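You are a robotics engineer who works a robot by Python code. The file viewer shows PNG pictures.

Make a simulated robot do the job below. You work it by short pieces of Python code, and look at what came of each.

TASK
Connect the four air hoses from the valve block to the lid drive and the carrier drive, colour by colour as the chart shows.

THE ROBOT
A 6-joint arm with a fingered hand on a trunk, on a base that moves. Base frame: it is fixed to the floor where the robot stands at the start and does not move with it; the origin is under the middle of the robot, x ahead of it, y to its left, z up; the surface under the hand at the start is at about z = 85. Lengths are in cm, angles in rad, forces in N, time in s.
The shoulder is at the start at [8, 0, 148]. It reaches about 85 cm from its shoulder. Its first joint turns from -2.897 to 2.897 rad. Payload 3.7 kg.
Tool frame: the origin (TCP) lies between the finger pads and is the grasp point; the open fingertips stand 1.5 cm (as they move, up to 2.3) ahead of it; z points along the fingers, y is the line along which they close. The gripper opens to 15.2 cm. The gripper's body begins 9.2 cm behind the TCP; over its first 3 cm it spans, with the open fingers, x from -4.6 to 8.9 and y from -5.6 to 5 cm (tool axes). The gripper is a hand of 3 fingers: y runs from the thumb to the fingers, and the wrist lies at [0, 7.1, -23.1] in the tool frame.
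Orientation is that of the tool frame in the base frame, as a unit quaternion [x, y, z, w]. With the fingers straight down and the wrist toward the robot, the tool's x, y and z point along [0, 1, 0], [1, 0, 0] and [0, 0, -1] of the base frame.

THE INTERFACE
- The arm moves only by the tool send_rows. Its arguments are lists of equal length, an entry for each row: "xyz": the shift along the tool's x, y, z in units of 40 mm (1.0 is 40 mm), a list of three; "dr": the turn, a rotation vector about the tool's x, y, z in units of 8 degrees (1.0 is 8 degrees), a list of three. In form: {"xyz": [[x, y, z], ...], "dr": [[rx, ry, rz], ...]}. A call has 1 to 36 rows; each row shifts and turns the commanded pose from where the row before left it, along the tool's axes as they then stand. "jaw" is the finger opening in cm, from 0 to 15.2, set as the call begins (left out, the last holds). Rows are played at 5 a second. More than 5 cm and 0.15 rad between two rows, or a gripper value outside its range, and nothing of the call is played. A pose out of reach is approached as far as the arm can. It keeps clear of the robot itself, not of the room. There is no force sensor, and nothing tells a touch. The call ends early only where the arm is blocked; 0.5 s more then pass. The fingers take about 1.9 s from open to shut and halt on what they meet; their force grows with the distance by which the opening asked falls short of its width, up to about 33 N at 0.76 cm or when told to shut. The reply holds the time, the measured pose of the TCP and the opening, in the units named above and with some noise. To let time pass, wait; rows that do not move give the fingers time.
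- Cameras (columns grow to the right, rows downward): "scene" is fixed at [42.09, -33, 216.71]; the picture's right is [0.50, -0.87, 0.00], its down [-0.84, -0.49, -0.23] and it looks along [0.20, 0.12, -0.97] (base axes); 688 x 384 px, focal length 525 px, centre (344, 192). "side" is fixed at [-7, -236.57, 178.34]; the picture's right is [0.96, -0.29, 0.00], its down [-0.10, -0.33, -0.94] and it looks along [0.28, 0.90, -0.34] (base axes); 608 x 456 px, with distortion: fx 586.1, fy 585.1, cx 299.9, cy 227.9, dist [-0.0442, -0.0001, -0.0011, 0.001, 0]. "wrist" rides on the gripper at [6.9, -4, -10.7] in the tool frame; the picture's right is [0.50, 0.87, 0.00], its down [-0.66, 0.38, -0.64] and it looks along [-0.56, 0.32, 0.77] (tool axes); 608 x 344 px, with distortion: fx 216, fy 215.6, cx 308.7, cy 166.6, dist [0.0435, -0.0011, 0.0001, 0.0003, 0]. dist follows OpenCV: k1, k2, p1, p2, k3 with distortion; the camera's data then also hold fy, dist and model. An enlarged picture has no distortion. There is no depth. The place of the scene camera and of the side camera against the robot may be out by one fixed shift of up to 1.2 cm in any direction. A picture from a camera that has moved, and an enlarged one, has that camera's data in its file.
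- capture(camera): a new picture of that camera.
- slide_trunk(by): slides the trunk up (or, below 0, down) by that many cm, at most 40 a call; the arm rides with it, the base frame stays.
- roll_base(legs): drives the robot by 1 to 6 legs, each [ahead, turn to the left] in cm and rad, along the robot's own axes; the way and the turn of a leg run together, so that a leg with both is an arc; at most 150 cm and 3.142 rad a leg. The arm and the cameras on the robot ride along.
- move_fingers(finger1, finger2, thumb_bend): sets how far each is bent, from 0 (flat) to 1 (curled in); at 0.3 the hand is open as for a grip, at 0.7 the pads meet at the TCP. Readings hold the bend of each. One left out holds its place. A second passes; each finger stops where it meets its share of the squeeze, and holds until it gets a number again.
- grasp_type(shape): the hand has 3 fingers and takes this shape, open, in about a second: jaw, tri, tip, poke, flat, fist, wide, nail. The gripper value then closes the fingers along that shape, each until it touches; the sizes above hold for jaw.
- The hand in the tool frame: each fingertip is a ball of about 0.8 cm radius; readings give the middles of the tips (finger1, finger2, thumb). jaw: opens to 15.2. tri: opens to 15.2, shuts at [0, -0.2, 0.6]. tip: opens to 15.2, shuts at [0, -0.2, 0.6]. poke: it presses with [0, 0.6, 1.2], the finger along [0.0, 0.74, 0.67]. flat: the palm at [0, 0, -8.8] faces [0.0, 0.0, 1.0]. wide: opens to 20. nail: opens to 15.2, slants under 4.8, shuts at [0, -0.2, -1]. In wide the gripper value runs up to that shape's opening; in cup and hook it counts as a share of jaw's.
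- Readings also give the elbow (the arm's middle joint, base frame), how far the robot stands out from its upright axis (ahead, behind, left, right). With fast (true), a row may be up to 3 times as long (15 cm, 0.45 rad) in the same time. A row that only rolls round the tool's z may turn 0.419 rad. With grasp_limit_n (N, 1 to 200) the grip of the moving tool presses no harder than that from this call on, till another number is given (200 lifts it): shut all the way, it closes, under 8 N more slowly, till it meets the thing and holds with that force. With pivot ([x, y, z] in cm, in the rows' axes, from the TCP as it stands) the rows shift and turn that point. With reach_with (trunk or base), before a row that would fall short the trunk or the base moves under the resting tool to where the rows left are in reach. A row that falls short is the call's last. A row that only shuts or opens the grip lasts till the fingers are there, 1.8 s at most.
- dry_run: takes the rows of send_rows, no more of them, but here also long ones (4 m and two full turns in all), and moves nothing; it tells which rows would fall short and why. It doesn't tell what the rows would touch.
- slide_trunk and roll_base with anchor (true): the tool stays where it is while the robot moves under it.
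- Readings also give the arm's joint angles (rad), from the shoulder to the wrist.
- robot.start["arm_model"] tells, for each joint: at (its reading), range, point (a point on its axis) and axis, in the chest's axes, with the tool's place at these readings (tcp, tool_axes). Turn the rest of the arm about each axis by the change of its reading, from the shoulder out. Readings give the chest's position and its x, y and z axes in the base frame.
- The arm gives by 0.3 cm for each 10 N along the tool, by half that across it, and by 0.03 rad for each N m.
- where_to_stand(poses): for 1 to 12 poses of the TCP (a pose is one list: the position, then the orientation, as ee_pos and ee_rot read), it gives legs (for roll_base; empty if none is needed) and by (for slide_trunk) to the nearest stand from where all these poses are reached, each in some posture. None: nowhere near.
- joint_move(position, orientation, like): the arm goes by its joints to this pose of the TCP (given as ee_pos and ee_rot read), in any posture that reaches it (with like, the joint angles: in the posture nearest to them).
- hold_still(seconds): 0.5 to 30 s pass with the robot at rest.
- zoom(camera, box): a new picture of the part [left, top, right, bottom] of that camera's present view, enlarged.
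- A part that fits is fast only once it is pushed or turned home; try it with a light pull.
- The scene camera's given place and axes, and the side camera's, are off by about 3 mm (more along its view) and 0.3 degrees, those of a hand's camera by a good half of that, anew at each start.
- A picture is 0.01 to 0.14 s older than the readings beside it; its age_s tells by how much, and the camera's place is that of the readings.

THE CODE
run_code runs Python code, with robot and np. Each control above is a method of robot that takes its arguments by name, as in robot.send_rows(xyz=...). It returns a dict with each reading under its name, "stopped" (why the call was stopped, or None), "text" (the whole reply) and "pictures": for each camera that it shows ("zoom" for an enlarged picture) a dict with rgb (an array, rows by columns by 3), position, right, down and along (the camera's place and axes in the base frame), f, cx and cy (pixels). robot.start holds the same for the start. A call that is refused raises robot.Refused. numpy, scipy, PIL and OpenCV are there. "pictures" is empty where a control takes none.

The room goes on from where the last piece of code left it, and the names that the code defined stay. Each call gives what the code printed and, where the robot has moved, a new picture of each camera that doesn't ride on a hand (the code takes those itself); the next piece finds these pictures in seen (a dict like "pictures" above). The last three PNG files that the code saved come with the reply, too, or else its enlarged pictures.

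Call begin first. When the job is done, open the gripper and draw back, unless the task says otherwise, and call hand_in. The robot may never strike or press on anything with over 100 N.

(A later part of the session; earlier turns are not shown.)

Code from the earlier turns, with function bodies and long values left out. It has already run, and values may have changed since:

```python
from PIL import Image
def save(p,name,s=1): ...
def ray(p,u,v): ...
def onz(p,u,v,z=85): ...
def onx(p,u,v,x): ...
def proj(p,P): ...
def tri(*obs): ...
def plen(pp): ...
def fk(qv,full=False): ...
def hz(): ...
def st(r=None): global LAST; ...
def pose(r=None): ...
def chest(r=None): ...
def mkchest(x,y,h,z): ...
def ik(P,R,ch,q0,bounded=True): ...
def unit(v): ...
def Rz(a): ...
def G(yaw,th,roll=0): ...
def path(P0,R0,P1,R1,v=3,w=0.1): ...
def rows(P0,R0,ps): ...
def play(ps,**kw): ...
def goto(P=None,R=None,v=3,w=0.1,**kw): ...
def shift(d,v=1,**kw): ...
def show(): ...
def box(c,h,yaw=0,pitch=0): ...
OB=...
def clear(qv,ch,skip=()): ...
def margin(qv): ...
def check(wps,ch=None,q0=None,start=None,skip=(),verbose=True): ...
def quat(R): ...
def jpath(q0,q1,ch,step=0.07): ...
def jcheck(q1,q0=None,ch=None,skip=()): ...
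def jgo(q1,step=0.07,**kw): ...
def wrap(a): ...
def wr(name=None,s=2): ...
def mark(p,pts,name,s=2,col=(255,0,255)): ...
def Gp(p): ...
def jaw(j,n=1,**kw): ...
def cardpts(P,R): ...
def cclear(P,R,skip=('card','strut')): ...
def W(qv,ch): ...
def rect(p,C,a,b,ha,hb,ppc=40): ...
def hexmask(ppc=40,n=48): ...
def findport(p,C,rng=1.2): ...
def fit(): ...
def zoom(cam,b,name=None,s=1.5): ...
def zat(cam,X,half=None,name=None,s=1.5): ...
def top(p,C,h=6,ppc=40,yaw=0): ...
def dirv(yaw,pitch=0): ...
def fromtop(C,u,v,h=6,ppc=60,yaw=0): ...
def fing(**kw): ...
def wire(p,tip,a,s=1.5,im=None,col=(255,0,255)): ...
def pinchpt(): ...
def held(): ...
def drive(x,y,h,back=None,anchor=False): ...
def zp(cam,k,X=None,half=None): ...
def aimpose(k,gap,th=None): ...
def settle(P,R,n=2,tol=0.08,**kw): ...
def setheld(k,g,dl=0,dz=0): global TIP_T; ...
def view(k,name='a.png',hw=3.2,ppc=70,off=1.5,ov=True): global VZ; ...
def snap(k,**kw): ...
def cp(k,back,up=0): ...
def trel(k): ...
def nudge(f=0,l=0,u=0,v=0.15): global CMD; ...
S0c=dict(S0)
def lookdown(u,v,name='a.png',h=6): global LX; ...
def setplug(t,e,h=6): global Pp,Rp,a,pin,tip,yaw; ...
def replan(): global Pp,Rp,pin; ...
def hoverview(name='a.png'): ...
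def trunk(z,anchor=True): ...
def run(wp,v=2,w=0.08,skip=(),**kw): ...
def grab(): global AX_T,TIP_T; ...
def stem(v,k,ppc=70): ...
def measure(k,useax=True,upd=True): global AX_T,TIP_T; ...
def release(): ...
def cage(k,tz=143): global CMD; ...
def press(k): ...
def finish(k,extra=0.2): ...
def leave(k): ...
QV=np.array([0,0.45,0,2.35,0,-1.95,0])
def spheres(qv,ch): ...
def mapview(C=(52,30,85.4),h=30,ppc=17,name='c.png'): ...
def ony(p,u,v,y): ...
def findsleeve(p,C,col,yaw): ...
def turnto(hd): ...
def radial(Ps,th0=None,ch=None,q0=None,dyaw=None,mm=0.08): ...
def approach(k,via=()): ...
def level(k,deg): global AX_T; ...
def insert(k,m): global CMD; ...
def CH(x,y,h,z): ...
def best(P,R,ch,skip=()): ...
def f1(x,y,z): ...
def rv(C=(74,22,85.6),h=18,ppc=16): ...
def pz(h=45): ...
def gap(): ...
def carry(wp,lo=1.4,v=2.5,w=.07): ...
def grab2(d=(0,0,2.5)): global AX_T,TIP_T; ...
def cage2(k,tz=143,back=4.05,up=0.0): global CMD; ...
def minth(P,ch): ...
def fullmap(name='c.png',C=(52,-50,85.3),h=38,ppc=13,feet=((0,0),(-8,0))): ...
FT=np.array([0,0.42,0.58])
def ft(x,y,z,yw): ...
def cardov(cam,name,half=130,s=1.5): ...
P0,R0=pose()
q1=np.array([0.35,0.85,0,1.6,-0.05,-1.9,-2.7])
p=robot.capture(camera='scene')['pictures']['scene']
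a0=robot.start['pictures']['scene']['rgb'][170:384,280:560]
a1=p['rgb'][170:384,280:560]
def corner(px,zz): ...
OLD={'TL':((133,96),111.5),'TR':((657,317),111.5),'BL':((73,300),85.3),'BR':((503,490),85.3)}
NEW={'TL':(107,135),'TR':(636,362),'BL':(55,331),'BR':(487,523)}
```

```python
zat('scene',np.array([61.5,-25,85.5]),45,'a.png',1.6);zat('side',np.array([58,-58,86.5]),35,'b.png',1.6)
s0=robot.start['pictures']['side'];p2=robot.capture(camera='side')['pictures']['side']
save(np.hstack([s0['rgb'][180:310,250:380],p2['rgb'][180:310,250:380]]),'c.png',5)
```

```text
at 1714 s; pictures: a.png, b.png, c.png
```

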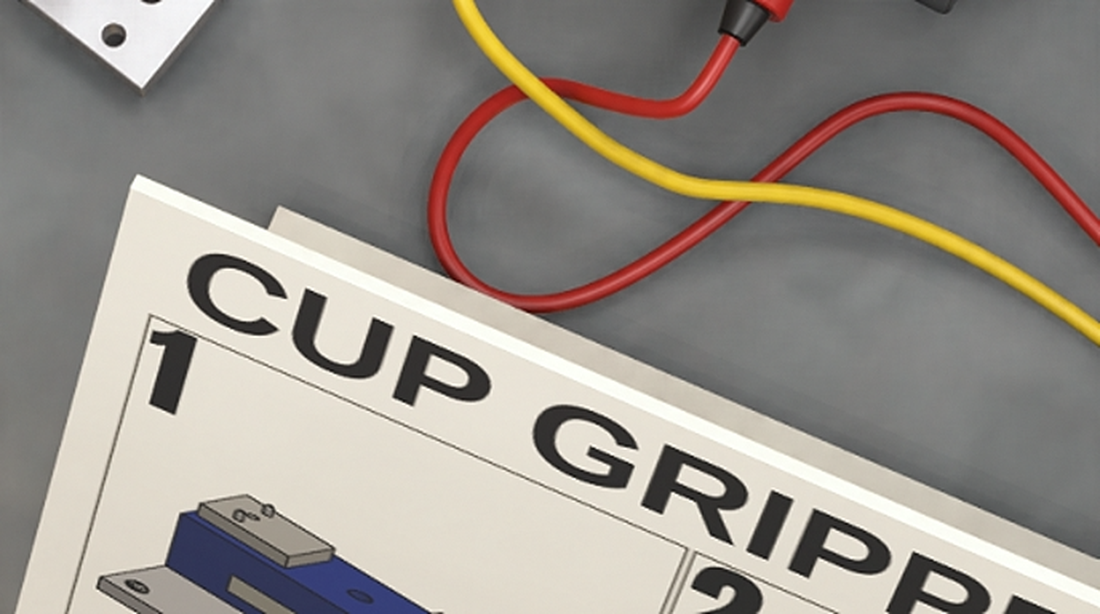

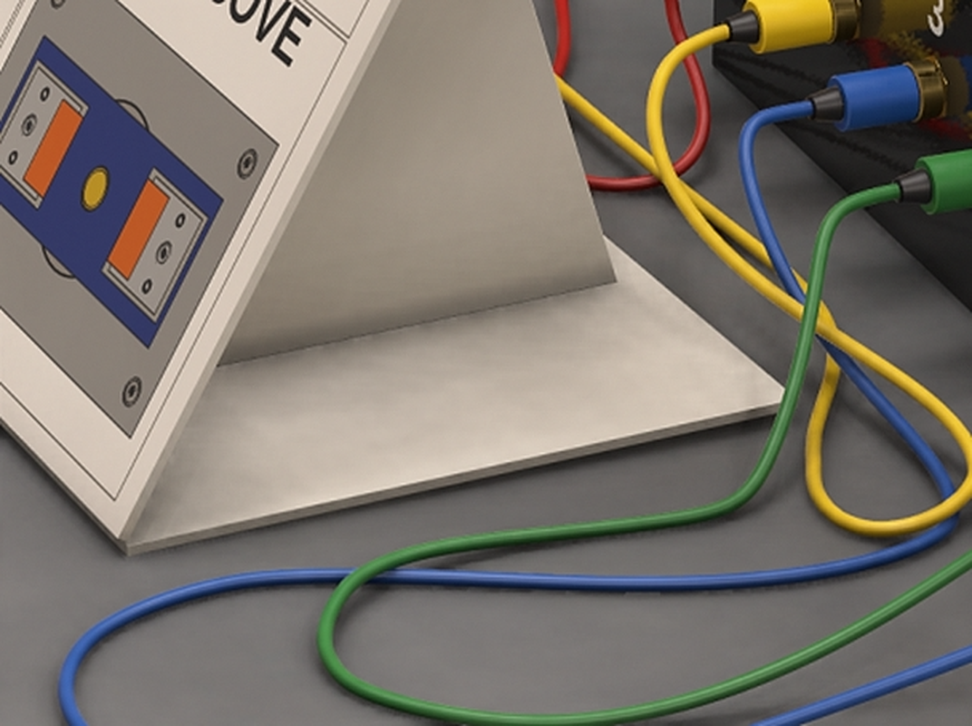

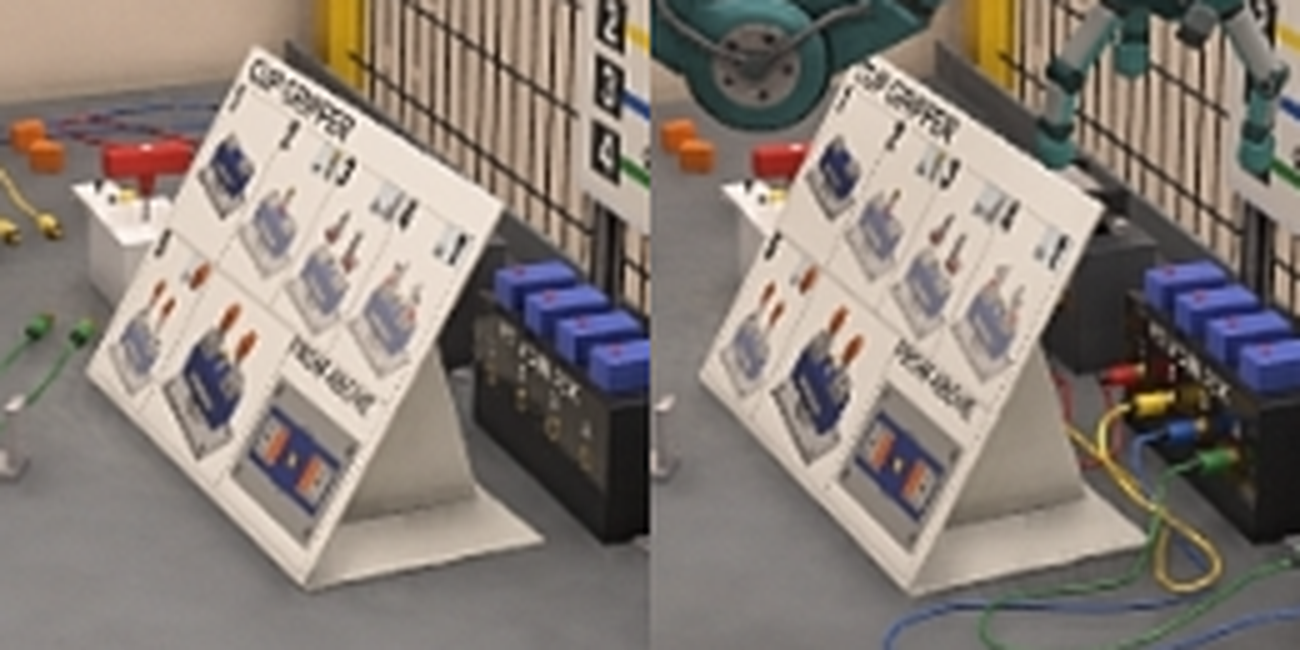

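```python
qr=np.array([-0.372,1.035,0,0.902,-0.052,-1.754,-2.904])
jgo(qr,step=0.06);st();show()
P0,R0=pose();goto(np.array([55.75,-40.1,P0[2]]),R0);trunk(LAST['chest position'][2]-(pose()[0][2]-107.85),anchor=False);st();show()
jaw(0,grasp_limit_n=30);st(robot.hold_still(seconds=0.5));print(LAST['opening'],LAST['fingertips'])
P0,R0=pose()
if LAST['opening']<1.2 and run([(np.array([54.0,-40.2,108.5]),R0),(np.array([52.8,-40.3,109.3]),R0),(np.array([52.0,-40.4,110.2]),R0)],v=0.35,w=.01,skip=('card',)):
    zat('scene',np.array([54,-40,97]),190,'c.png')
    run([(np.array([52.0,-40.4,109.1]),R0),(np.array([52.9,-40.3,108.4]),R0),(np.array([54.8,-40.1,107.7]),R0)],v=0.35,w=.01,skip=('card',));show()
zat('scene',np.array([61.5,-25,85.5]),45,'a.png',1.3);zat('side',np.array([58,-58,86.5]),35,'b.png',1.3)
```

```text
t 1717.2 tcp [55.89, -40.12, 116.16] q [-0.372, 1.04, 0.0, 0.894, -0.051, -1.754, -2.909] base [0.3, -60.87, 0.027] chest z 147.94 tips [[5.88, 3.34, 0.65], [-5.86, 3.37, 0.64], [0.0, -6.77, 0.63]]
trunk None 139.76
t 1719.8 tcp [55.85, -40.04, 107.86] q [-0.374, 1.035, 0.0, 0.904, -0.052, -1.759, -2.908] base [0.3, -60.87, 0.027] chest z 139.76 tips [[5.88, 3.34, 0.65], [-5.86, 3.37, 0.64], [0.0, -6.77, 0.63]]
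0.56 [[0.48, 0.33, 0.49], [-0.52, 0.33, 0.39], [0.01, -1.01, 0.4]]
[ 54.  -40.2 108.5] err 0.0 clear (14.6, 'valve', 30) margin 0.1 q [-0.38  0.97  0.    1.07 -0.06 -1.86 -2.91]
[ 52.8 -40.3 109.3] err 0.0 clear (16.0, 'valve', 30) margin 0.08 q [-0.39  0.94  0.    1.17 -0.06 -1.93 -2.9 ]
[ 52.  -40.4 110.2] err 0.0 clear (17.2, 'valve', 30) margin 0.03 q [-0.39  0.93  0.    1.23 -0.06 -1.98 -2.9 ]
[ 52.  -40.4 109.1] err 0.0 clear (16.5, 'valve', 30) margin 0.05 q [-0.39  0.91  0.    1.22 -0.06 -1.96 -2.9 ]
[ 52.9 -40.3 108.4] err 0.0 clear (15.4, 'valve', 30) margin 0.1 q [-0.39  0.93  0.    1.15 -0.06 -1.9  -2.9 ]
[ 54.8 -40.1 107.7] err 0.0 clear (13.4, 'valve', 30) margin 0.1 q [-0.38  0.99  0.    0.99 -0.05 -1.81 -2.91]
t 1735.7 tcp [54.68, -40.13, 107.62] q [-0.379, 0.99, 0.0, 0.998, -0.054, -1.806, -2.906] base [0.3, -60.87, 0.027] chest z 139.76 tips [[0.48, 0.33, 0.49], [-0.52, 0.33, 0.39], [0.01, -1.01, 0.4]]
at 1736 s; pictures: scene, side, c.png, a.png, b.png
```

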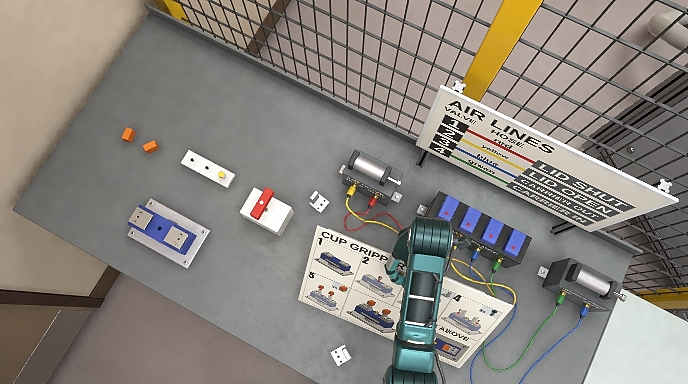

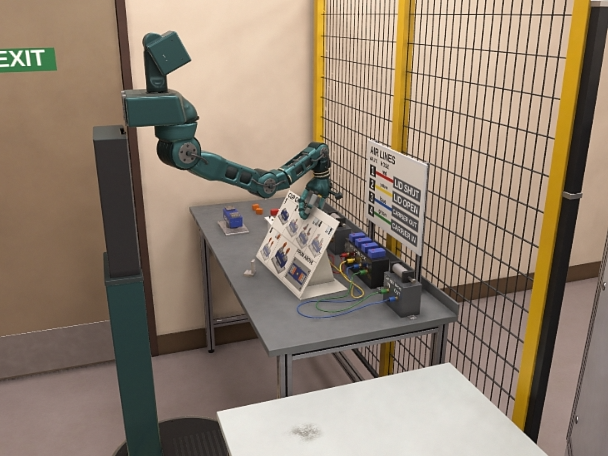

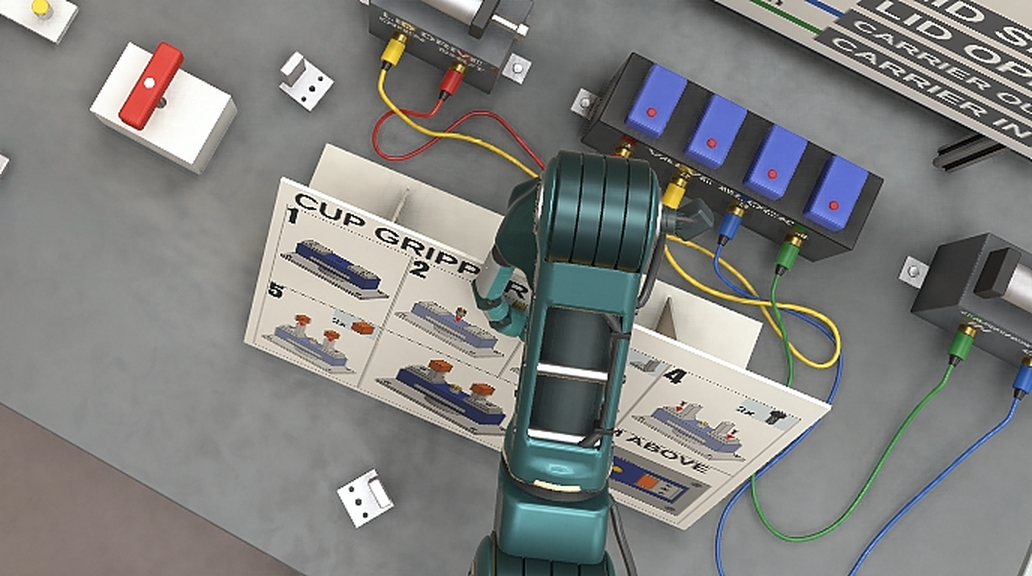

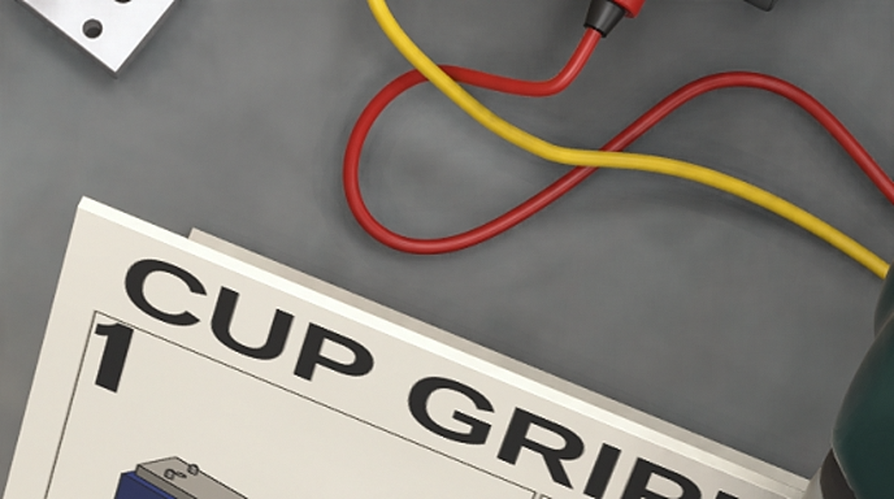

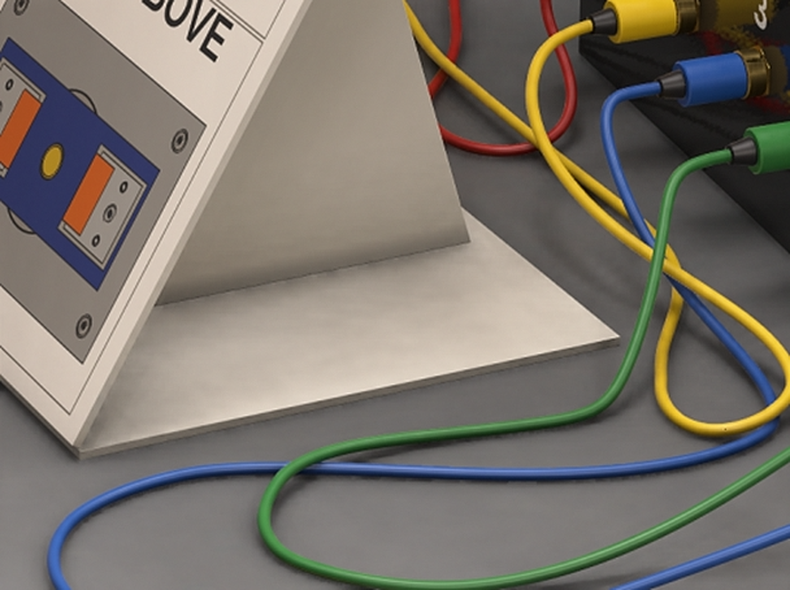

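```python
print(OB)
print(OLD)
show()
```

```text
{'table': (array([ 57.5, -17. ,  82.9]), array([[ 1.  , -0.04,  0.  ],
       [ 0.04,  1.  ,  0.  ],
       [ 0.  ,  0.  ,  1.  ]]), array([32., 73.,  2.])), 'valve': (array([ 76. , -50. ,  92.5]), array([[ 1.  , -0.04,  0.  ],
       [ 0.04,  1.  ,  0.  ],
       [ 0.  ,  0.  ,  1.  ]]), array([ 3.6, 12. ,  7.2])), 'lid': (array([ 74.5, -22. ,  93. ]), array([[ 1.  , -0.04,  0.  ],
       [ 0.04,  1.  ,  0.  ],
       [ 0.  ,  0.  ,  1.  ]]), array([3. , 7.5, 7.8])), 'car': (array([ 76.6, -78.5,  93. ]), array([[ 1.  , -0.04,  0.  ],
       [ 0.04,  1.  ,  0.  ],
       [ 0.  ,  0.  ,  1.  ]]), array([3. , 7.5, 7.8])), 'chart': (array([ 86.5, -49.5, 110. ]), array([[ 1.  , -0.05,  0.  ],
       [ 0.05,  1.  ,  0.  ],
       [ 0.  ,  0.  ,  1.  ]]), array([ 1.5, 22. , 24. ])), 'fence': (array([100., -17., 120.]), array([[ 1.  , -0.04,  0.  ],
       [ 0.04,  1.  ,  0.  ],
       [ 0.  ,  0.  ,  1.  ]]), array([  4., 150., 120.])), 'wall': (array([ 20. ,  61.5, 120. ]), array([[ 1.  , -0.04,  0.  ],
       [ 0.04,  1.  ,  0.  ],
       [ 0.  ,  0.  ,  1.  ]]), array([200.,   5., 120.])), 'white': (array([  49., -135.,   36.]), array([[ 1.  , -0.03,  0.  ],
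       [ 0.03,  1.  ,  0.  ],
       [ 0.  ,  0.  ,  1.  ]]), array([38. , 39. , 36.3])), 'key': (array([55.3, -2.7, 88.3]), array([[ 1.  , -0.03,  0.  ],
       [ 0.03,  1.  ,  0.  ],
       [ 0.  ,  0.  ,  1.  ]]), array([3.8, 5.3, 3.3])), 'fix': (array([37.5, 15.5, 90.3]), array([[ 1.  , -0.03,  0.  ],
       [ 0.03,  1.  ,  0.  ],
       [ 0.  ,  0.  ,  1.  ]]), array([2.9, 8.3, 3.3])), 'scr': (array([56.5, 15.6, 86.8]), array([[ 1.  , -0.03,  0.  ],
       [ 0.03,  1.  ,  0.  ],
       [ 0.  ,  0.  ,  1.  ]]), array([2.1, 7.1, 1.8])), 'br1': (array([ 33.8, -37. ,  87.7]), array([[1., 0., 0.],
       [0., 1., 0.],
       [0., 0., 1.]]), array([2.5, 2.5, 2.8])), 'br2': (array([ 63.2, -13.8,  85.5]), array([[ 0.99,  0.12,  0.  ],
       [-0.12,  0.99, -0.  ],
       [-0.  ,  0.  ,  1.  ]]), array([1.9 , 1.9 , 0.55])), 'fixb': (array([37.7, 15.1, 85.4]), array([[ 1.  , -0.03,  0.  ],
       [ 0.03,  1.  ,  0.  ],
       [ 0.  ,  0.  ,  1.  ]]), array([5.4 , 8.9 , 0.45])), 'key2': (array([55. , -2.7, 96. ]), array([[ 1.  , -0.03,  0.  ],
       [ 0.03,  1.  ,  0.  ],
       [ 0.  ,  0.  ,  1.  ]]), array([4. , 1.3, 4. ])), 'pad1': (array([53.7, 38.1, 86.4]), array([[1., 0., 0.],
       [0., 1., 0.],
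       [0., 0., 1.]]), array([1.6, 1.1, 1.4])), 'pad2': (array([53.9, 31.3, 86.4]), array([[ 0.87,  0.5 ,  0.  ],
       [-0.5 ,  0.87, -0.  ],
       [-0.  ,  0.  ,  1.  ]]), array([1.6, 1.1, 1.4])), 'lip': (array([88.7,  0. , 86.5]), array([[ 1.  , -0.04,  0.  ],
       [ 0.04,  1.  ,  0.  ],
       [ 0.  ,  0.  ,  1.  ]]), array([ 0.6, 70. ,  1.7])), 'br2u': (array([ 63.3 , -12.45,  88.5 ]), array([[ 0.99,  0.12,  0.  ],
       [-0.12,  0.99, -0.  ],
       [-0.  ,  0.  ,  1.  ]]), array([1.2, 0.5, 3.2])), 'plugV1': (array([ 69.66, -42.28,  90.53]), array([[ 1.  , -0.04,  0.  ],
       [ 0.04,  1.  ,  0.  ],
       [ 0.  ,  0.  ,  1.  ]]), array([1.9, 0.8, 0.8])), 'plugV2': (array([ 69.87, -47.89,  90.53]), array([[ 1.  , -0.04,  0.  ],
       [ 0.04,  1.  ,  0.  ],
       [ 0.  ,  0.  ,  1.  ]]), array([1.9, 0.8, 0.8])), 'plugV3': (array([ 70.07, -53.5 ,  90.53]), array([[ 1.  , -0.04,  0.  ],
       [ 0.04,  1.  ,  0.  ],
       [ 0.  ,  0.  ,  1.  ]]), array([1.9, 0.8, 0.8])), 'plugV4': (array([ 70.28, -59.11,  90.53]), array([[ 1.  , -0.04,  0.  ],
       [ 0.04,  1.  ,  0.  ],
       [ 0.  ,  0.  ,  1.  ]]), array([1.9, 0.8, 0.8])), 'plugLO': (array([ 68.7 , -19.82,  90.53]), array([[ 1.  , -0.04,  0.  ],
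       [ 0.04,  1.  ,  0.  ],
       [ 0.  ,  0.  ,  1.  ]]), array([1.9, 0.8, 0.8])), 'plugLS': (array([ 68.92, -25.78,  90.53]), array([[ 1.  , -0.04,  0.  ],
       [ 0.04,  1.  ,  0.  ],
       [ 0.  ,  0.  ,  1.  ]]), array([1.9, 0.8, 0.8])), 'plugCI': (array([ 70.81, -75.54,  90.53]), array([[ 1.  , -0.04,  0.  ],
       [ 0.04,  1.  ,  0.  ],
       [ 0.  ,  0.  ,  1.  ]]), array([1.9, 0.8, 0.8])), 'plugCO': (array([ 71.03, -81.52,  90.53]), array([[ 1.  , -0.04,  0.  ],
       [ 0.04,  1.  ,  0.  ],
       [ 0.  ,  0.  ,  1.  ]]), array([1.9, 0.8, 0.8])), 'card': (array([ 52.8, -40.3,  98.3]), array([[ 0.99, -0.11,  0.  ],
       [ 0.11,  0.99,  0.  ],
       [ 0.  ,  0.  ,  1.  ]]), array([ 9.8, 21. , 13.4]))}
{'TL': ((133, 96), 111.5), 'TR': ((657, 317), 111.5), 'BL': ((73, 300), 85.3), 'BR': ((503, 490), 85.3)}
t 1735.7 tcp [54.68, -40.13, 107.62] q [-0.379, 0.99, 0.0, 0.998, -0.054, -1.806, -2.906] base [0.3, -60.87, 0.027] chest z 139.76 tips [[0.48, 0.33, 0.49], [-0.52, 0.33, 0.39], [0.01, -1.01, 0.4]]
at 1736 s; pictures: none, as the robot has not moved
```

```python
jaw(5);jaw(12);show()
save(robot.capture(camera='wrist')['pictures']['wrist'],'w.png',1.5)
```

```text
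t 1738.6 tcp [54.64, -40.13, 107.48] q [-0.379, 0.986, 0.0, 1.002, -0.054, -1.805, -2.906] base [0.3, -60.87, 0.027] chest z 139.76 tips [[5.92, 3.31, 0.68], [-5.81, 3.46, 0.63], [0.01, -6.79, 0.57]]
at 1739 s; pictures: scene, side, w.png
```

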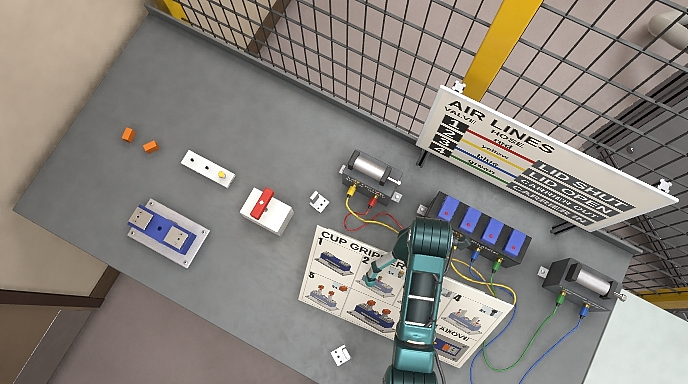

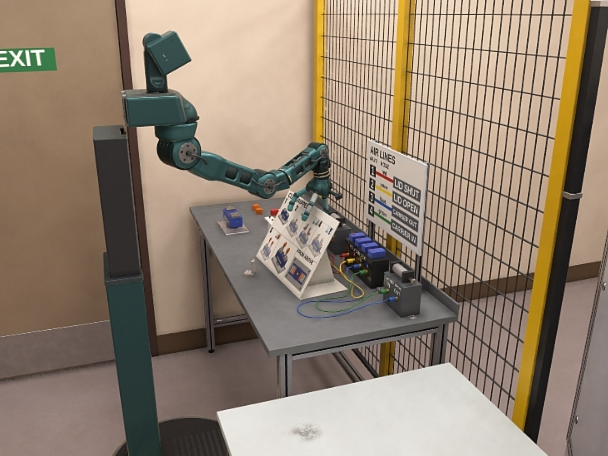

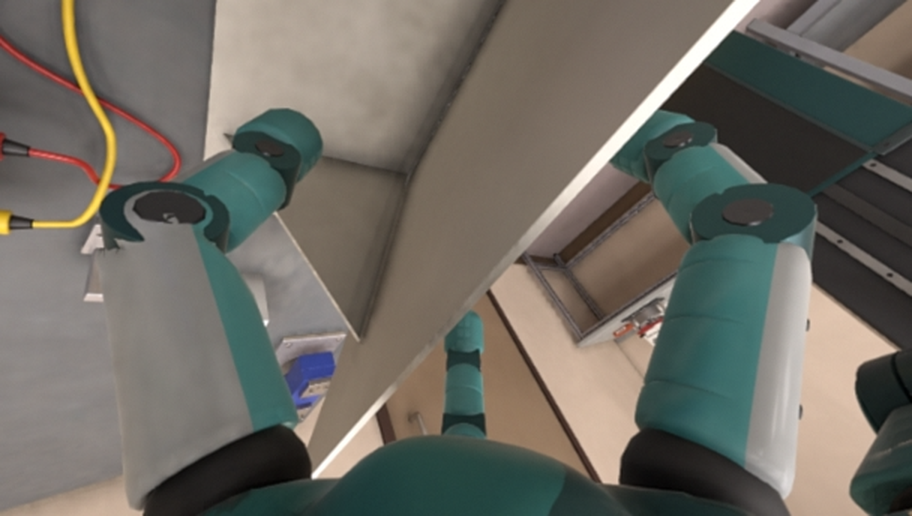

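```python
trunk(148,anchor=False);st();show()
print(jcheck([0.35,0.85,0,1.6,-0.05,-1.9,-2.7],skip=('card',)))
print(jcheck([0.35,0.85,0,1.6,-0.05,-1.9,-2.7]))
```

```text
trunk None 148.01
t 1740.7 tcp [54.74, -40.16, 115.85] q [-0.379, 0.986, 0.0, 0.997, -0.054, -1.801, -2.904] base [0.3, -60.87, 0.027] chest z 148.01 tips [[5.92, 3.31, 0.68], [-5.81, 3.46, 0.63], [0.01, -6.79, 0.57]]
jcheck clear (15.6, 'valve', 25) min tcp z 115.8 end [ 58.49 -74.82 122.57] [-0.    0.26 -0.97]
15.6
jcheck clear (-0.4, 'card', 25) min tcp z 115.8 end [ 58.49 -74.82 122.57] [-0.    0.26 -0.97]
-0.4
at 1741 s; pictures: scene, side
```

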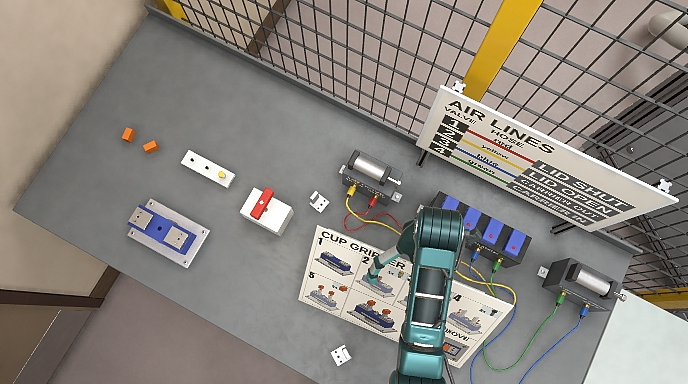

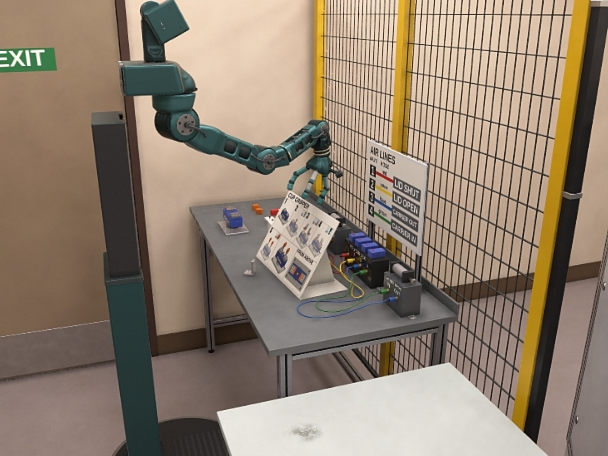

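```python
P,R=pose()
if run([(P+[0,0,4],R)],skip=('card',)):
    if jcheck([0.35,0.85,0,1.6,-0.05,-1.9,-2.7])>1:
        jgo([0.35,0.85,0,1.6,-0.05,-1.9,-2.7],step=0.06);st();show()
print(jcheck(QV))
```

```text
[ 54.74 -40.16 119.85] err 0.0 clear (17.7, 'valve', 25) margin 0.09 q [-0.38  1.04  0.    1.04 -0.05 -1.9  -2.91]
jcheck clear (3.6, 'card', 25) min tcp z 119.8 end [ 58.5  -74.81 122.57] [-0.    0.26 -0.97]
t 1745.6 tcp [58.46, -74.77, 122.62] q [0.347, 0.855, 0.0, 1.59, -0.054, -1.901, -2.697] base [0.3, -60.87, 0.027] chest z 148.01 tips [[5.92, 3.31, 0.68], [-5.81, 3.46, 0.63], [0.01, -6.79, 0.57]]
jcheck clear (10.0, 'card', 23) min tcp z 122.6 end [ 61.34 -59.93 134.71] [ 1.    0.02 -0.02]
10.0
at 1746 s; pictures: scene, side
```

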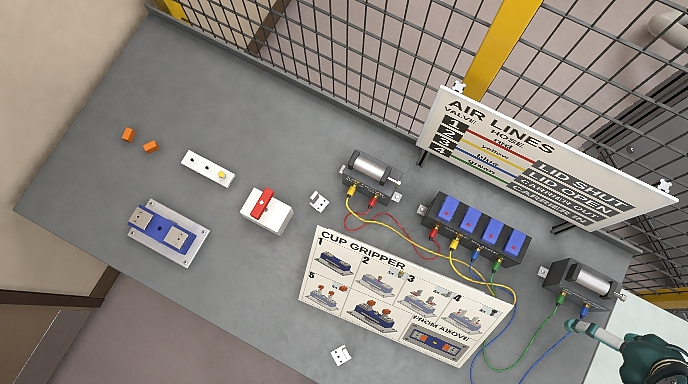

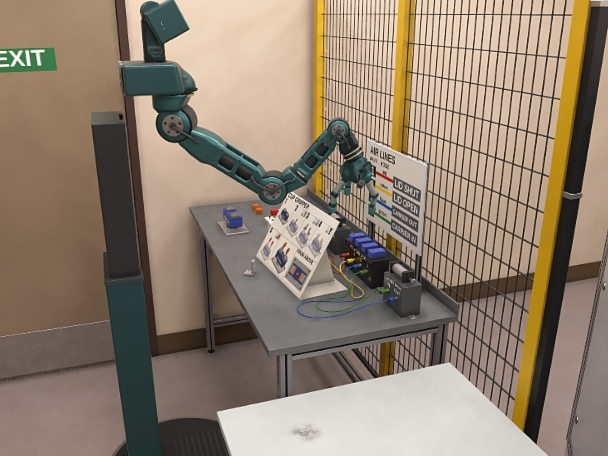

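```python
def cmpcard(name='cmp.png'):
    now=robot.capture(camera='scene')['pictures']['scene']['rgb']
    a=Image.fromarray(robot.start['pictures']['scene']['rgb'][170:384,280:560]).resize((756,578),Image.LANCZOS)
    b=Image.fromarray(now[170:384,280:560]).resize((756,578),Image.LANCZOS)
    im=Image.new('RGB',(1512,578));im.paste(a,(0,0));im.paste(b,(756,0));im.save(name)
cmpcard()
z=robot.zoom(camera='scene',box=[280,190,600,370])['pictures']['zoom'];save(z,'z.png',1.6);print(z['rgb'].shape)
```

```text
(384, 688, 3)
at 1746 s; pictures: cmp.png, z.png
```

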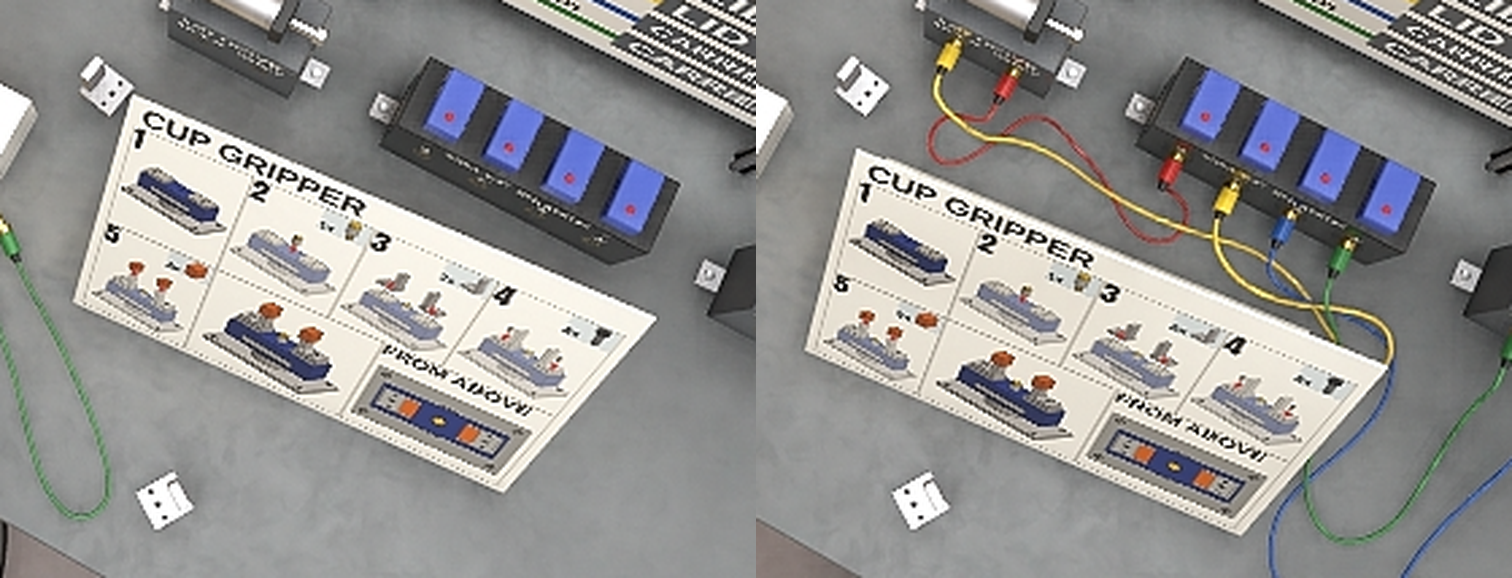

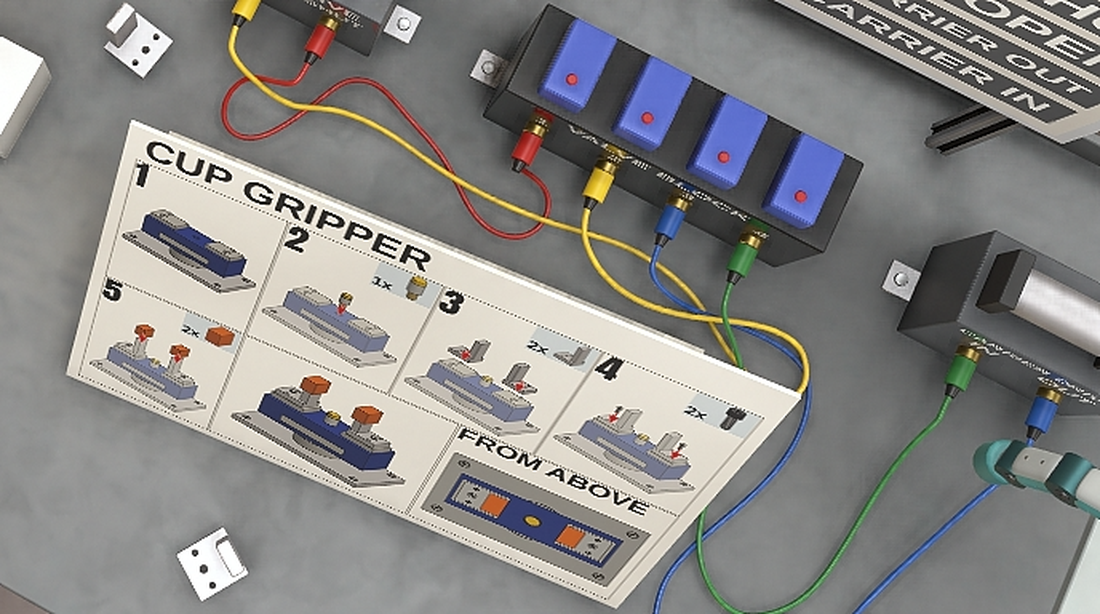

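```python
NOW={'TL':(101,149),'TR':(634,367),'BL':(49,348),'BR':(485,535)}
for k,(px,zz) in OLD.items():
    a=corner(px,zz);b=corner(NOW[k],zz);print(k,a,b,b-a,np.linalg.norm(b-a))
print(FT)
print(LAST['bend'])
```

```text
TL [ 59.52 -19.68 111.5 ] [ 54.83 -19.67 111.5 ] [-4.69  0.02  0.  ] 4.692552283076013
TR [ 64.46 -61.   111.5 ] [ 60.41 -61.1  111.5 ] [-4.05 -0.1   0.  ] 4.051949077106671
BL [ 44.86 -21.11  85.3 ] [ 40.09 -21.45  85.3 ] [-4.77 -0.34  0.  ] 4.779894057340287
BR [ 49.69 -62.6   85.3 ] [ 45.52 -62.95  85.3 ] [-4.17 -0.35  0.  ] 4.189413662524002
[0.   0.42 0.58]
[0.39, 0.39, 0.39]
at 1746 s; pictures: none, as the robot has not moved
```

```python
jaw(12)
if jcheck(QV)>2: jgo(QV,step=0.08);st();show()
```

```text
jcheck clear (10.0, 'card', 23) min tcp z 122.6 end [ 61.36 -59.89 134.69] [ 1.    0.02 -0.02]
t 1753.8 tcp [61.34, -59.94, 134.59] q [0.002, 0.449, 0.0, 2.347, 0.003, -1.948, -0.005] base [0.3, -60.87, 0.027] chest z 148.01 tips [[5.92, 3.31, 0.68], [-5.81, 3.46, 0.63], [0.01, -6.79, 0.57]]
at 1754 s; pictures: scene, side
```

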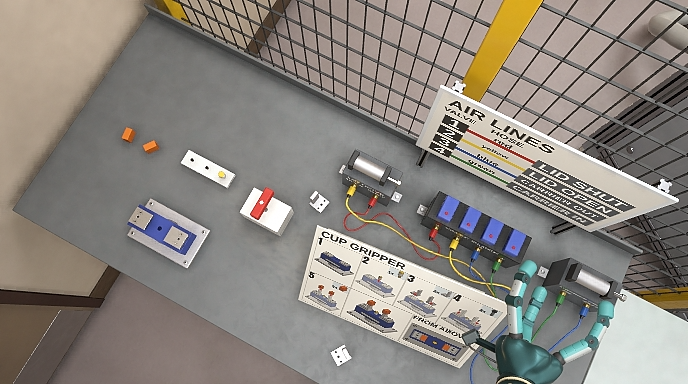

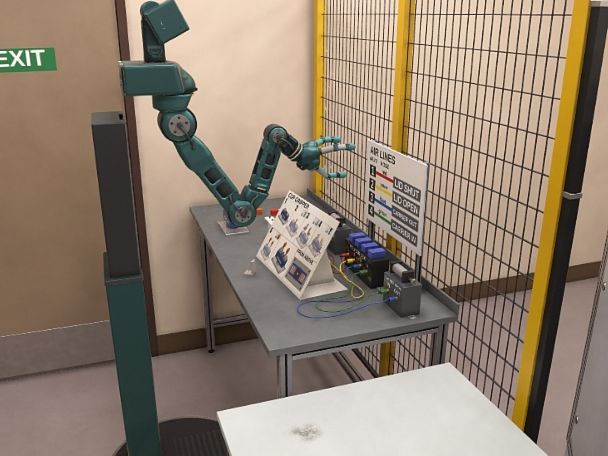

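```python
fing(thumb_bend=1.0)
yw=7.0;e=np.array([np.cos(np.radians(yw)),np.sin(np.radians(yw)),0])
Bm=np.array([42.8,-42.2,85.3]);Tm=np.array([57.6,-40.4,111.5])
up=(Tm-Bm)/np.linalg.norm(Tm-Bm);lat=np.array([-e[1],e[0],0]);nrm=np.cross(up,lat);nrm*=np.sign(nrm[2]);print(up,nrm)
tips=np.array(LAST['fingertips']);TM=tips[:2].mean(0)
def pushpose(d,zc=92.5,th=38,side=0.5):
    C=Bm+up*(zc-85.3)/up[2]+nrm*0.8+lat*side+e*d;R=G(yw,th);return C-R@TM,R
def panelgap(qv,ch):
    X,r=spheres(qv,ch);u=np.clip((X-Bm)@up,0,30.2);l=np.clip((X-Bm)@lat,-21,21)
    d=np.linalg.norm(X-(Bm+u[:,None]*up+l[:,None]*lat),axis=1)-r;return np.round(np.sort(d)[:4],1),np.argsort(d)[:4]
c,C=chest()
for back in (0,8,14):
  for cz in (148,140,134):
    ch=(np.array([c[0]-back,c[1],cz]),C)
    for d in (-3,2):
        P,R=pushpose(d);qv,er=ik(P,R,ch,[-0.5,0.3,0,1.6,0,-1.5,0]);print(back,cz,d,round(er,2),qv,margin(qv),clear(qv,ch,('card',)),panelgap(qv,ch))
```

```text
bend [0.39, 0.39, 1.0] [[5.92, 3.31, 0.68], [-5.81, 3.46, 0.63], [0.0, 2.82, -3.58]]
[0.49 0.06 0.87] [-0.86 -0.11  0.49]
0 148 -3 0.0 [-0.64 -0.02  0.    1.72  0.02 -1.73  0.54] 0.27 (2.5, 'br1', 30) (array([2.7, 2.7, 6.2, 6.2]), array([24, 23, 26, 28]))
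0 148 2 0.0 [-0.56  0.11  0.    1.57  0.02 -1.71  0.47] 0.3 (3.7, 'br1', 31) (array([0.2, 0.2, 1.8, 1.8]), array([23, 24, 26, 28]))
0 140 -3 0.42 [-0.64  0.    0.    1.99  0.02 -2.01  0.55] 0.0 (2.4, 'br1', 30) (array([2.6, 2.7, 6.1, 6.1]), array([24, 23, 28, 26]))
0 140 2 0.02 [-0.56  0.14  0.    1.84  0.02 -2.01  0.47] 0.0 (3.7, 'br1', 31) (array([0.2, 0.2, 1.8, 1.8]), array([23, 24, 28, 26]))
0 134 -3 3.52 [-0.65 -0.04  0.    2.17 -0.   -2.01  0.55] 0.0 (2.0, 'br1', 30) (array([2. , 2.4, 5.7, 6.1]), array([24, 23, 28, 26]))
0 134 2 3.22 [-0.57  0.1   0.    2.01 -0.   -2.01  0.48] 0.0 (2.4, 'br1', 31) (array([0.8, 1.1, 1.2, 1.5]), array([23, 24, 28, 26]))
8 148 -3 0.0 [-0.5   0.18  0.    1.48  0.01 -1.69  0.4 ] 0.32 (2.5, 'br1', 30) (array([2.7, 2.7, 6.2, 6.2]), array([24, 23, 26, 28]))
8 148 2 0.0 [-0.45  0.33  0.    1.26  0.01 -1.62  0.35] 0.38 (3.7, 'br1', 31) (array([0.2, 0.2, 1.8, 1.8]), array([23, 24, 26, 28]))
8 140 -3 0.0 [-0.5   0.21  0.    1.75  0.01 -1.99  0.41] 0.02 (2.5, 'br1', 30) (array([2.7, 2.7, 6.2, 6.2]), array([24, 23, 26, 28]))
8 140 2 0.0 [-0.45  0.34  0.    1.55  0.01 -1.92  0.36] 0.09 (3.7, 'br1', 31) (array([0.2, 0.2, 1.8, 1.8]), array([23, 24, 26, 28]))
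8 134 -3 2.94 [-0.51  0.17  0.    1.92 -0.   -2.01  0.42] 0.0 (1.8, 'br1', 30) (array([1.9, 2. , 5.5, 5.7]), array([24, 23, 28, 26]))
8 134 2 2.01 [-0.46  0.34  0.    1.72  0.   -2.01  0.37] 0.0 (2.7, 'br1', 31) (array([0.9, 1. , 1.2, 1.3]), array([23, 24, 28, 26]))
14 148 -3 0.0 [-0.43  0.35  0.    1.22  0.01 -1.61  0.33] 0.4 (2.5, 'br1', 30) (array([2.7, 2.7, 6.2, 6.2]), array([24, 23, 26, 28]))
14 148 2 0.0 [-0.39  0.54  0.    0.91  0.01 -1.48  0.29] 0.52 (3.7, 'br1', 31) (array([0.2, 0.2, 1.8, 1.8]), array([23, 24, 26, 28]))
14 140 -3 0.0 [-0.43  0.36  0.    1.52  0.01 -1.91  0.33] 0.1 (2.5, 'br1', 30) (array([2.7, 2.7, 6.2, 6.2]), array([24, 23, 26, 28]))
14 140 2 0.0 [-0.39  0.51  0.    1.27  0.01 -1.81  0.3 ] 0.2 (3.7, 'br1', 31) (array([0.2, 0.2, 1.8, 1.8]), array([23, 24, 26, 28]))
14 134 -3 1.84 [-0.43  0.36  0.    1.68  0.   -2.01  0.34] 0.0 (1.8, 'br1', 30) (array([2. , 2. , 5.6, 5.6]), array([24, 23, 28, 26]))
14 134 2 0.15 [-0.39  0.54  0.    1.44  0.01 -2.01  0.3 ] 0.0 (3.6, 'br1', 31) (array([0.3, 0.3, 1.8, 1.8]), array([23, 24, 26, 28]))
at 1755 s; pictures: scene, side
```

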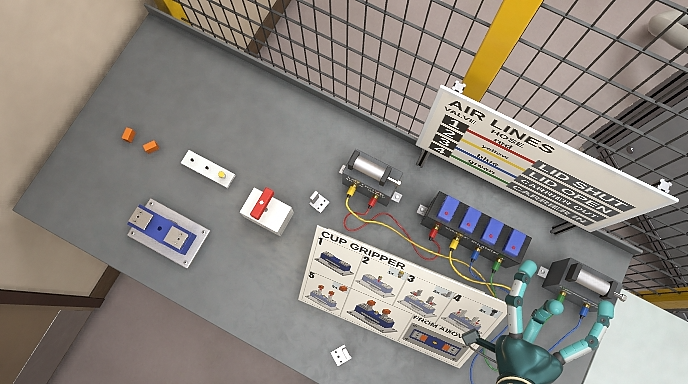

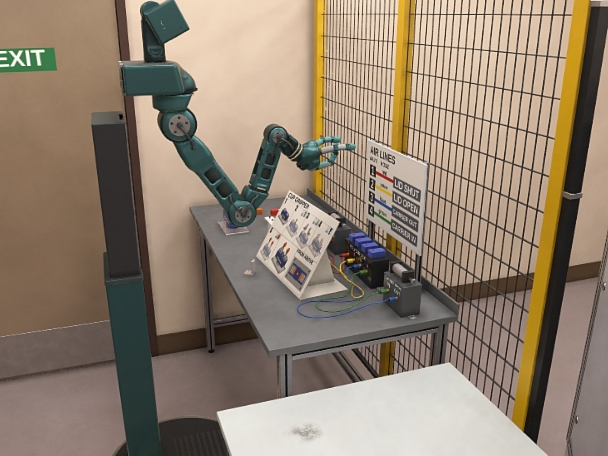

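```python
r=st(robot.roll_base(legs=[[-12,0]]));print(r['stopped']);st();show()
ch=chest();P,R=pushpose(-4,zc=101,th=45);q1,er=ik(P,R,ch,[-0.45,0.3,0,1.6,0,-1.7,0.35]);print(er,q1,margin(q1))
qs,ps=jpath(LAST['joint angles'],q1,ch)
print([float(panelgap(x,ch)[0][0]) for x in qs]);jcheck(q1,skip=('card',))
```

```text
None
t 1757.9 tcp [49.2, -60.18, 134.61] q [0.003, 0.445, 0.0, 2.351, 0.003, -1.943, -0.005] base [-11.75, -61.85, 0.022] chest z 148.02 tips [[5.92, 3.31, 0.68], [-5.81, 3.46, 0.63], [-0.04, 2.92, -4.16]]
2.295064903393656e-14 [-0.44  0.35  0.    1.5  -0.03 -1.76  0.34] 0.25
[23.7, 21.3, 19.1, 17.0, 15.0, 13.4, 10.8, 8.4, 6.6, 5.5, 4.7, 4.1, 3.7, 3.6]
jcheck clear (9.1, 'br1', 30) min tcp z 99.5 end [ 44.12 -41.6   99.47] [ 0.7   0.09 -0.71]
at 1758 s; pictures: scene, side
```

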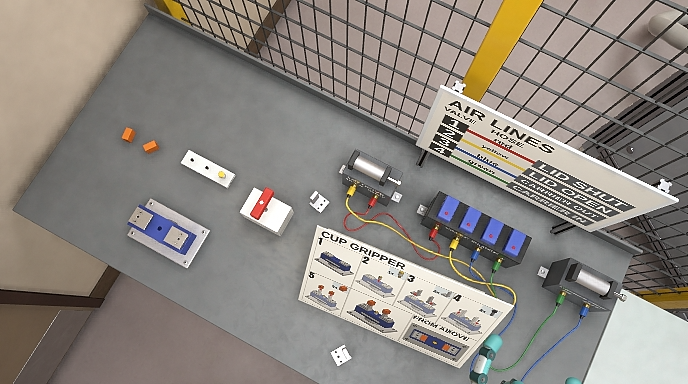

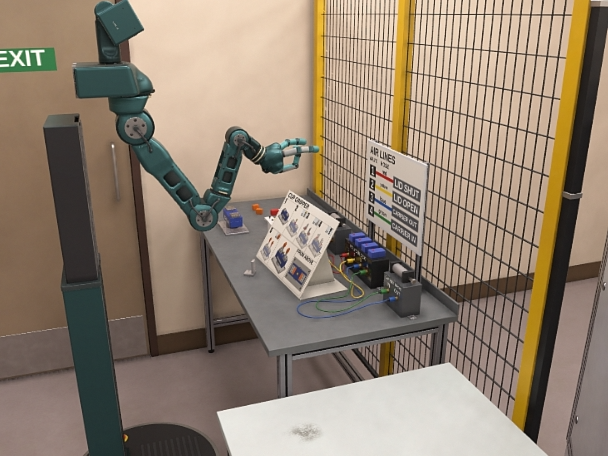

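```python
r=jgo(q1,step=0.06);print(r['stopped']);st()
run([pushpose(-2,zc=93,th=42)],v=1.5,skip=('card',));show();print(panelgap(np.array(LAST['joint angles']),chest()))
save(robot.capture(camera='wrist')['pictures']['wrist'],'w.png',1.5)
zat('side',[48,-42,92],half=60,name='s.png')
```

```text
None
[ 41.49 -41.92  91.62] err 0.0 clear (2.4, 'br1', 30) margin 0.31 q [-0.46  0.29  0.    1.3  -0.01 -1.56  0.36]
t 1764.8 tcp [41.34, -42.07, 91.76] q [-0.456, 0.286, 0.0, 1.316, -0.016, -1.566, 0.358] base [-11.74, -61.85, 0.022] chest z 147.96 tips [[5.92, 3.31, 0.68], [-5.81, 3.46, 0.63], [-0.07, 2.8, -4.43]]
(array([1.9, 2. , 5.5, 5.6]), array([23, 24, 26, 28]))
at 1765 s; pictures: scene, side, w.png, s.png
```

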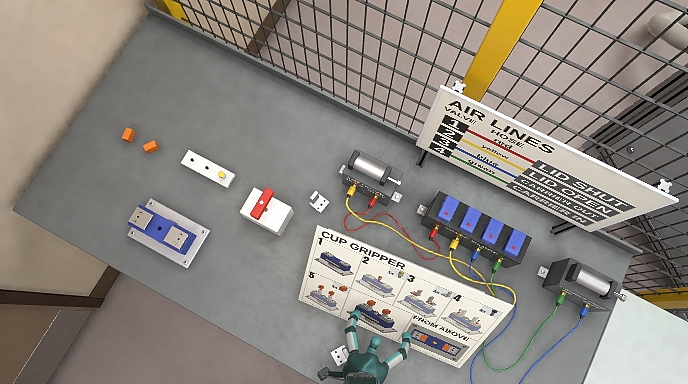

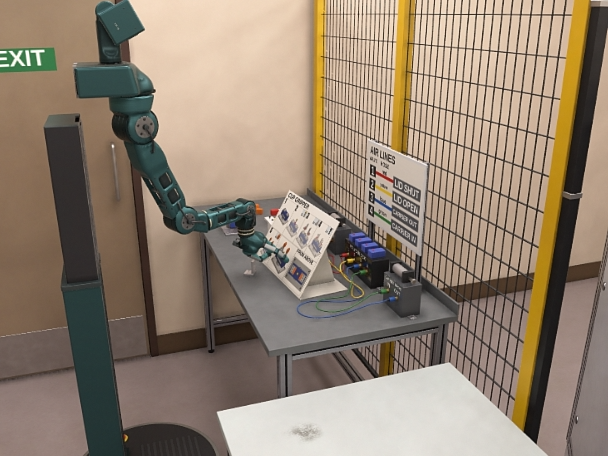

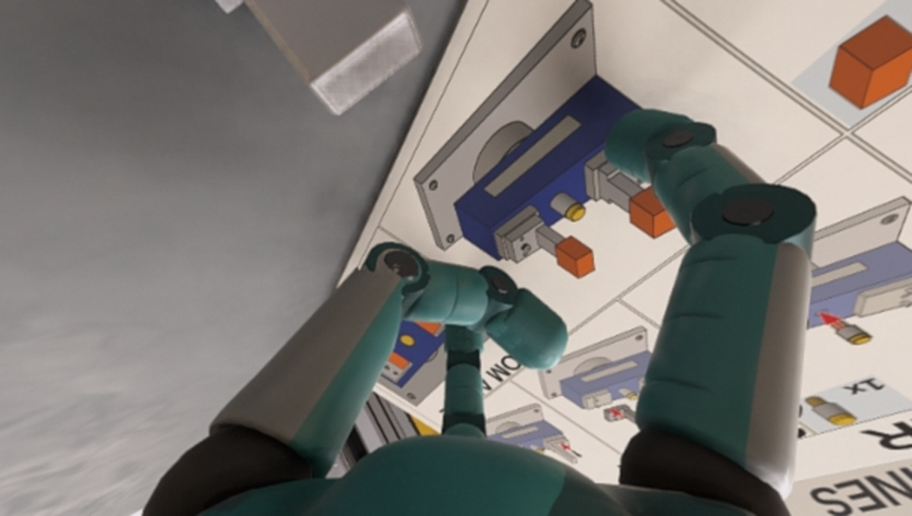

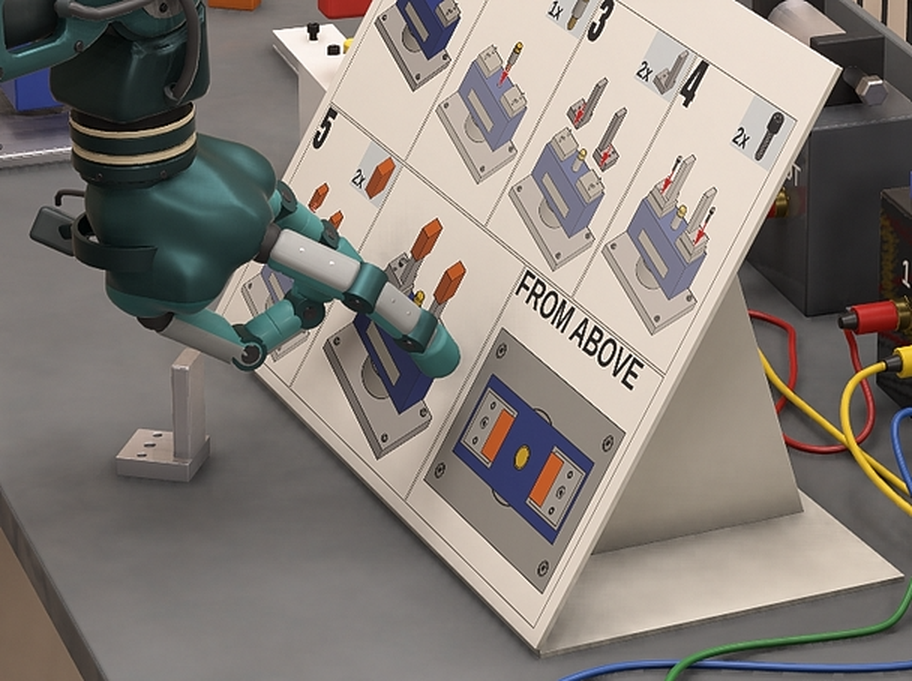

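```python
run([pushpose(0.7,zc=93,th=42)],v=0.3,skip=('card',));show()
cmpcard()
zat('side',[52,-50,90],half=60,name='s.png');None
```

```text
[ 44.17 -41.59  91.62] err 0.0 clear (3.3, 'br1', 31) margin 0.49 q [-0.44  0.38  0.    1.17 -0.01 -1.52  0.34]
t 1767.8 tcp [44.1, -41.62, 91.52] q [-0.431, 0.386, 0.0, 1.159, -0.007, -1.515, 0.333] base [-11.74, -61.85, 0.022] chest z 147.96 tips [[5.92, 3.31, 0.68], [-5.81, 3.46, 0.63], [0.01, 2.81, -4.39]]
at 1768 s; pictures: scene, side, cmp.png, s.png
```

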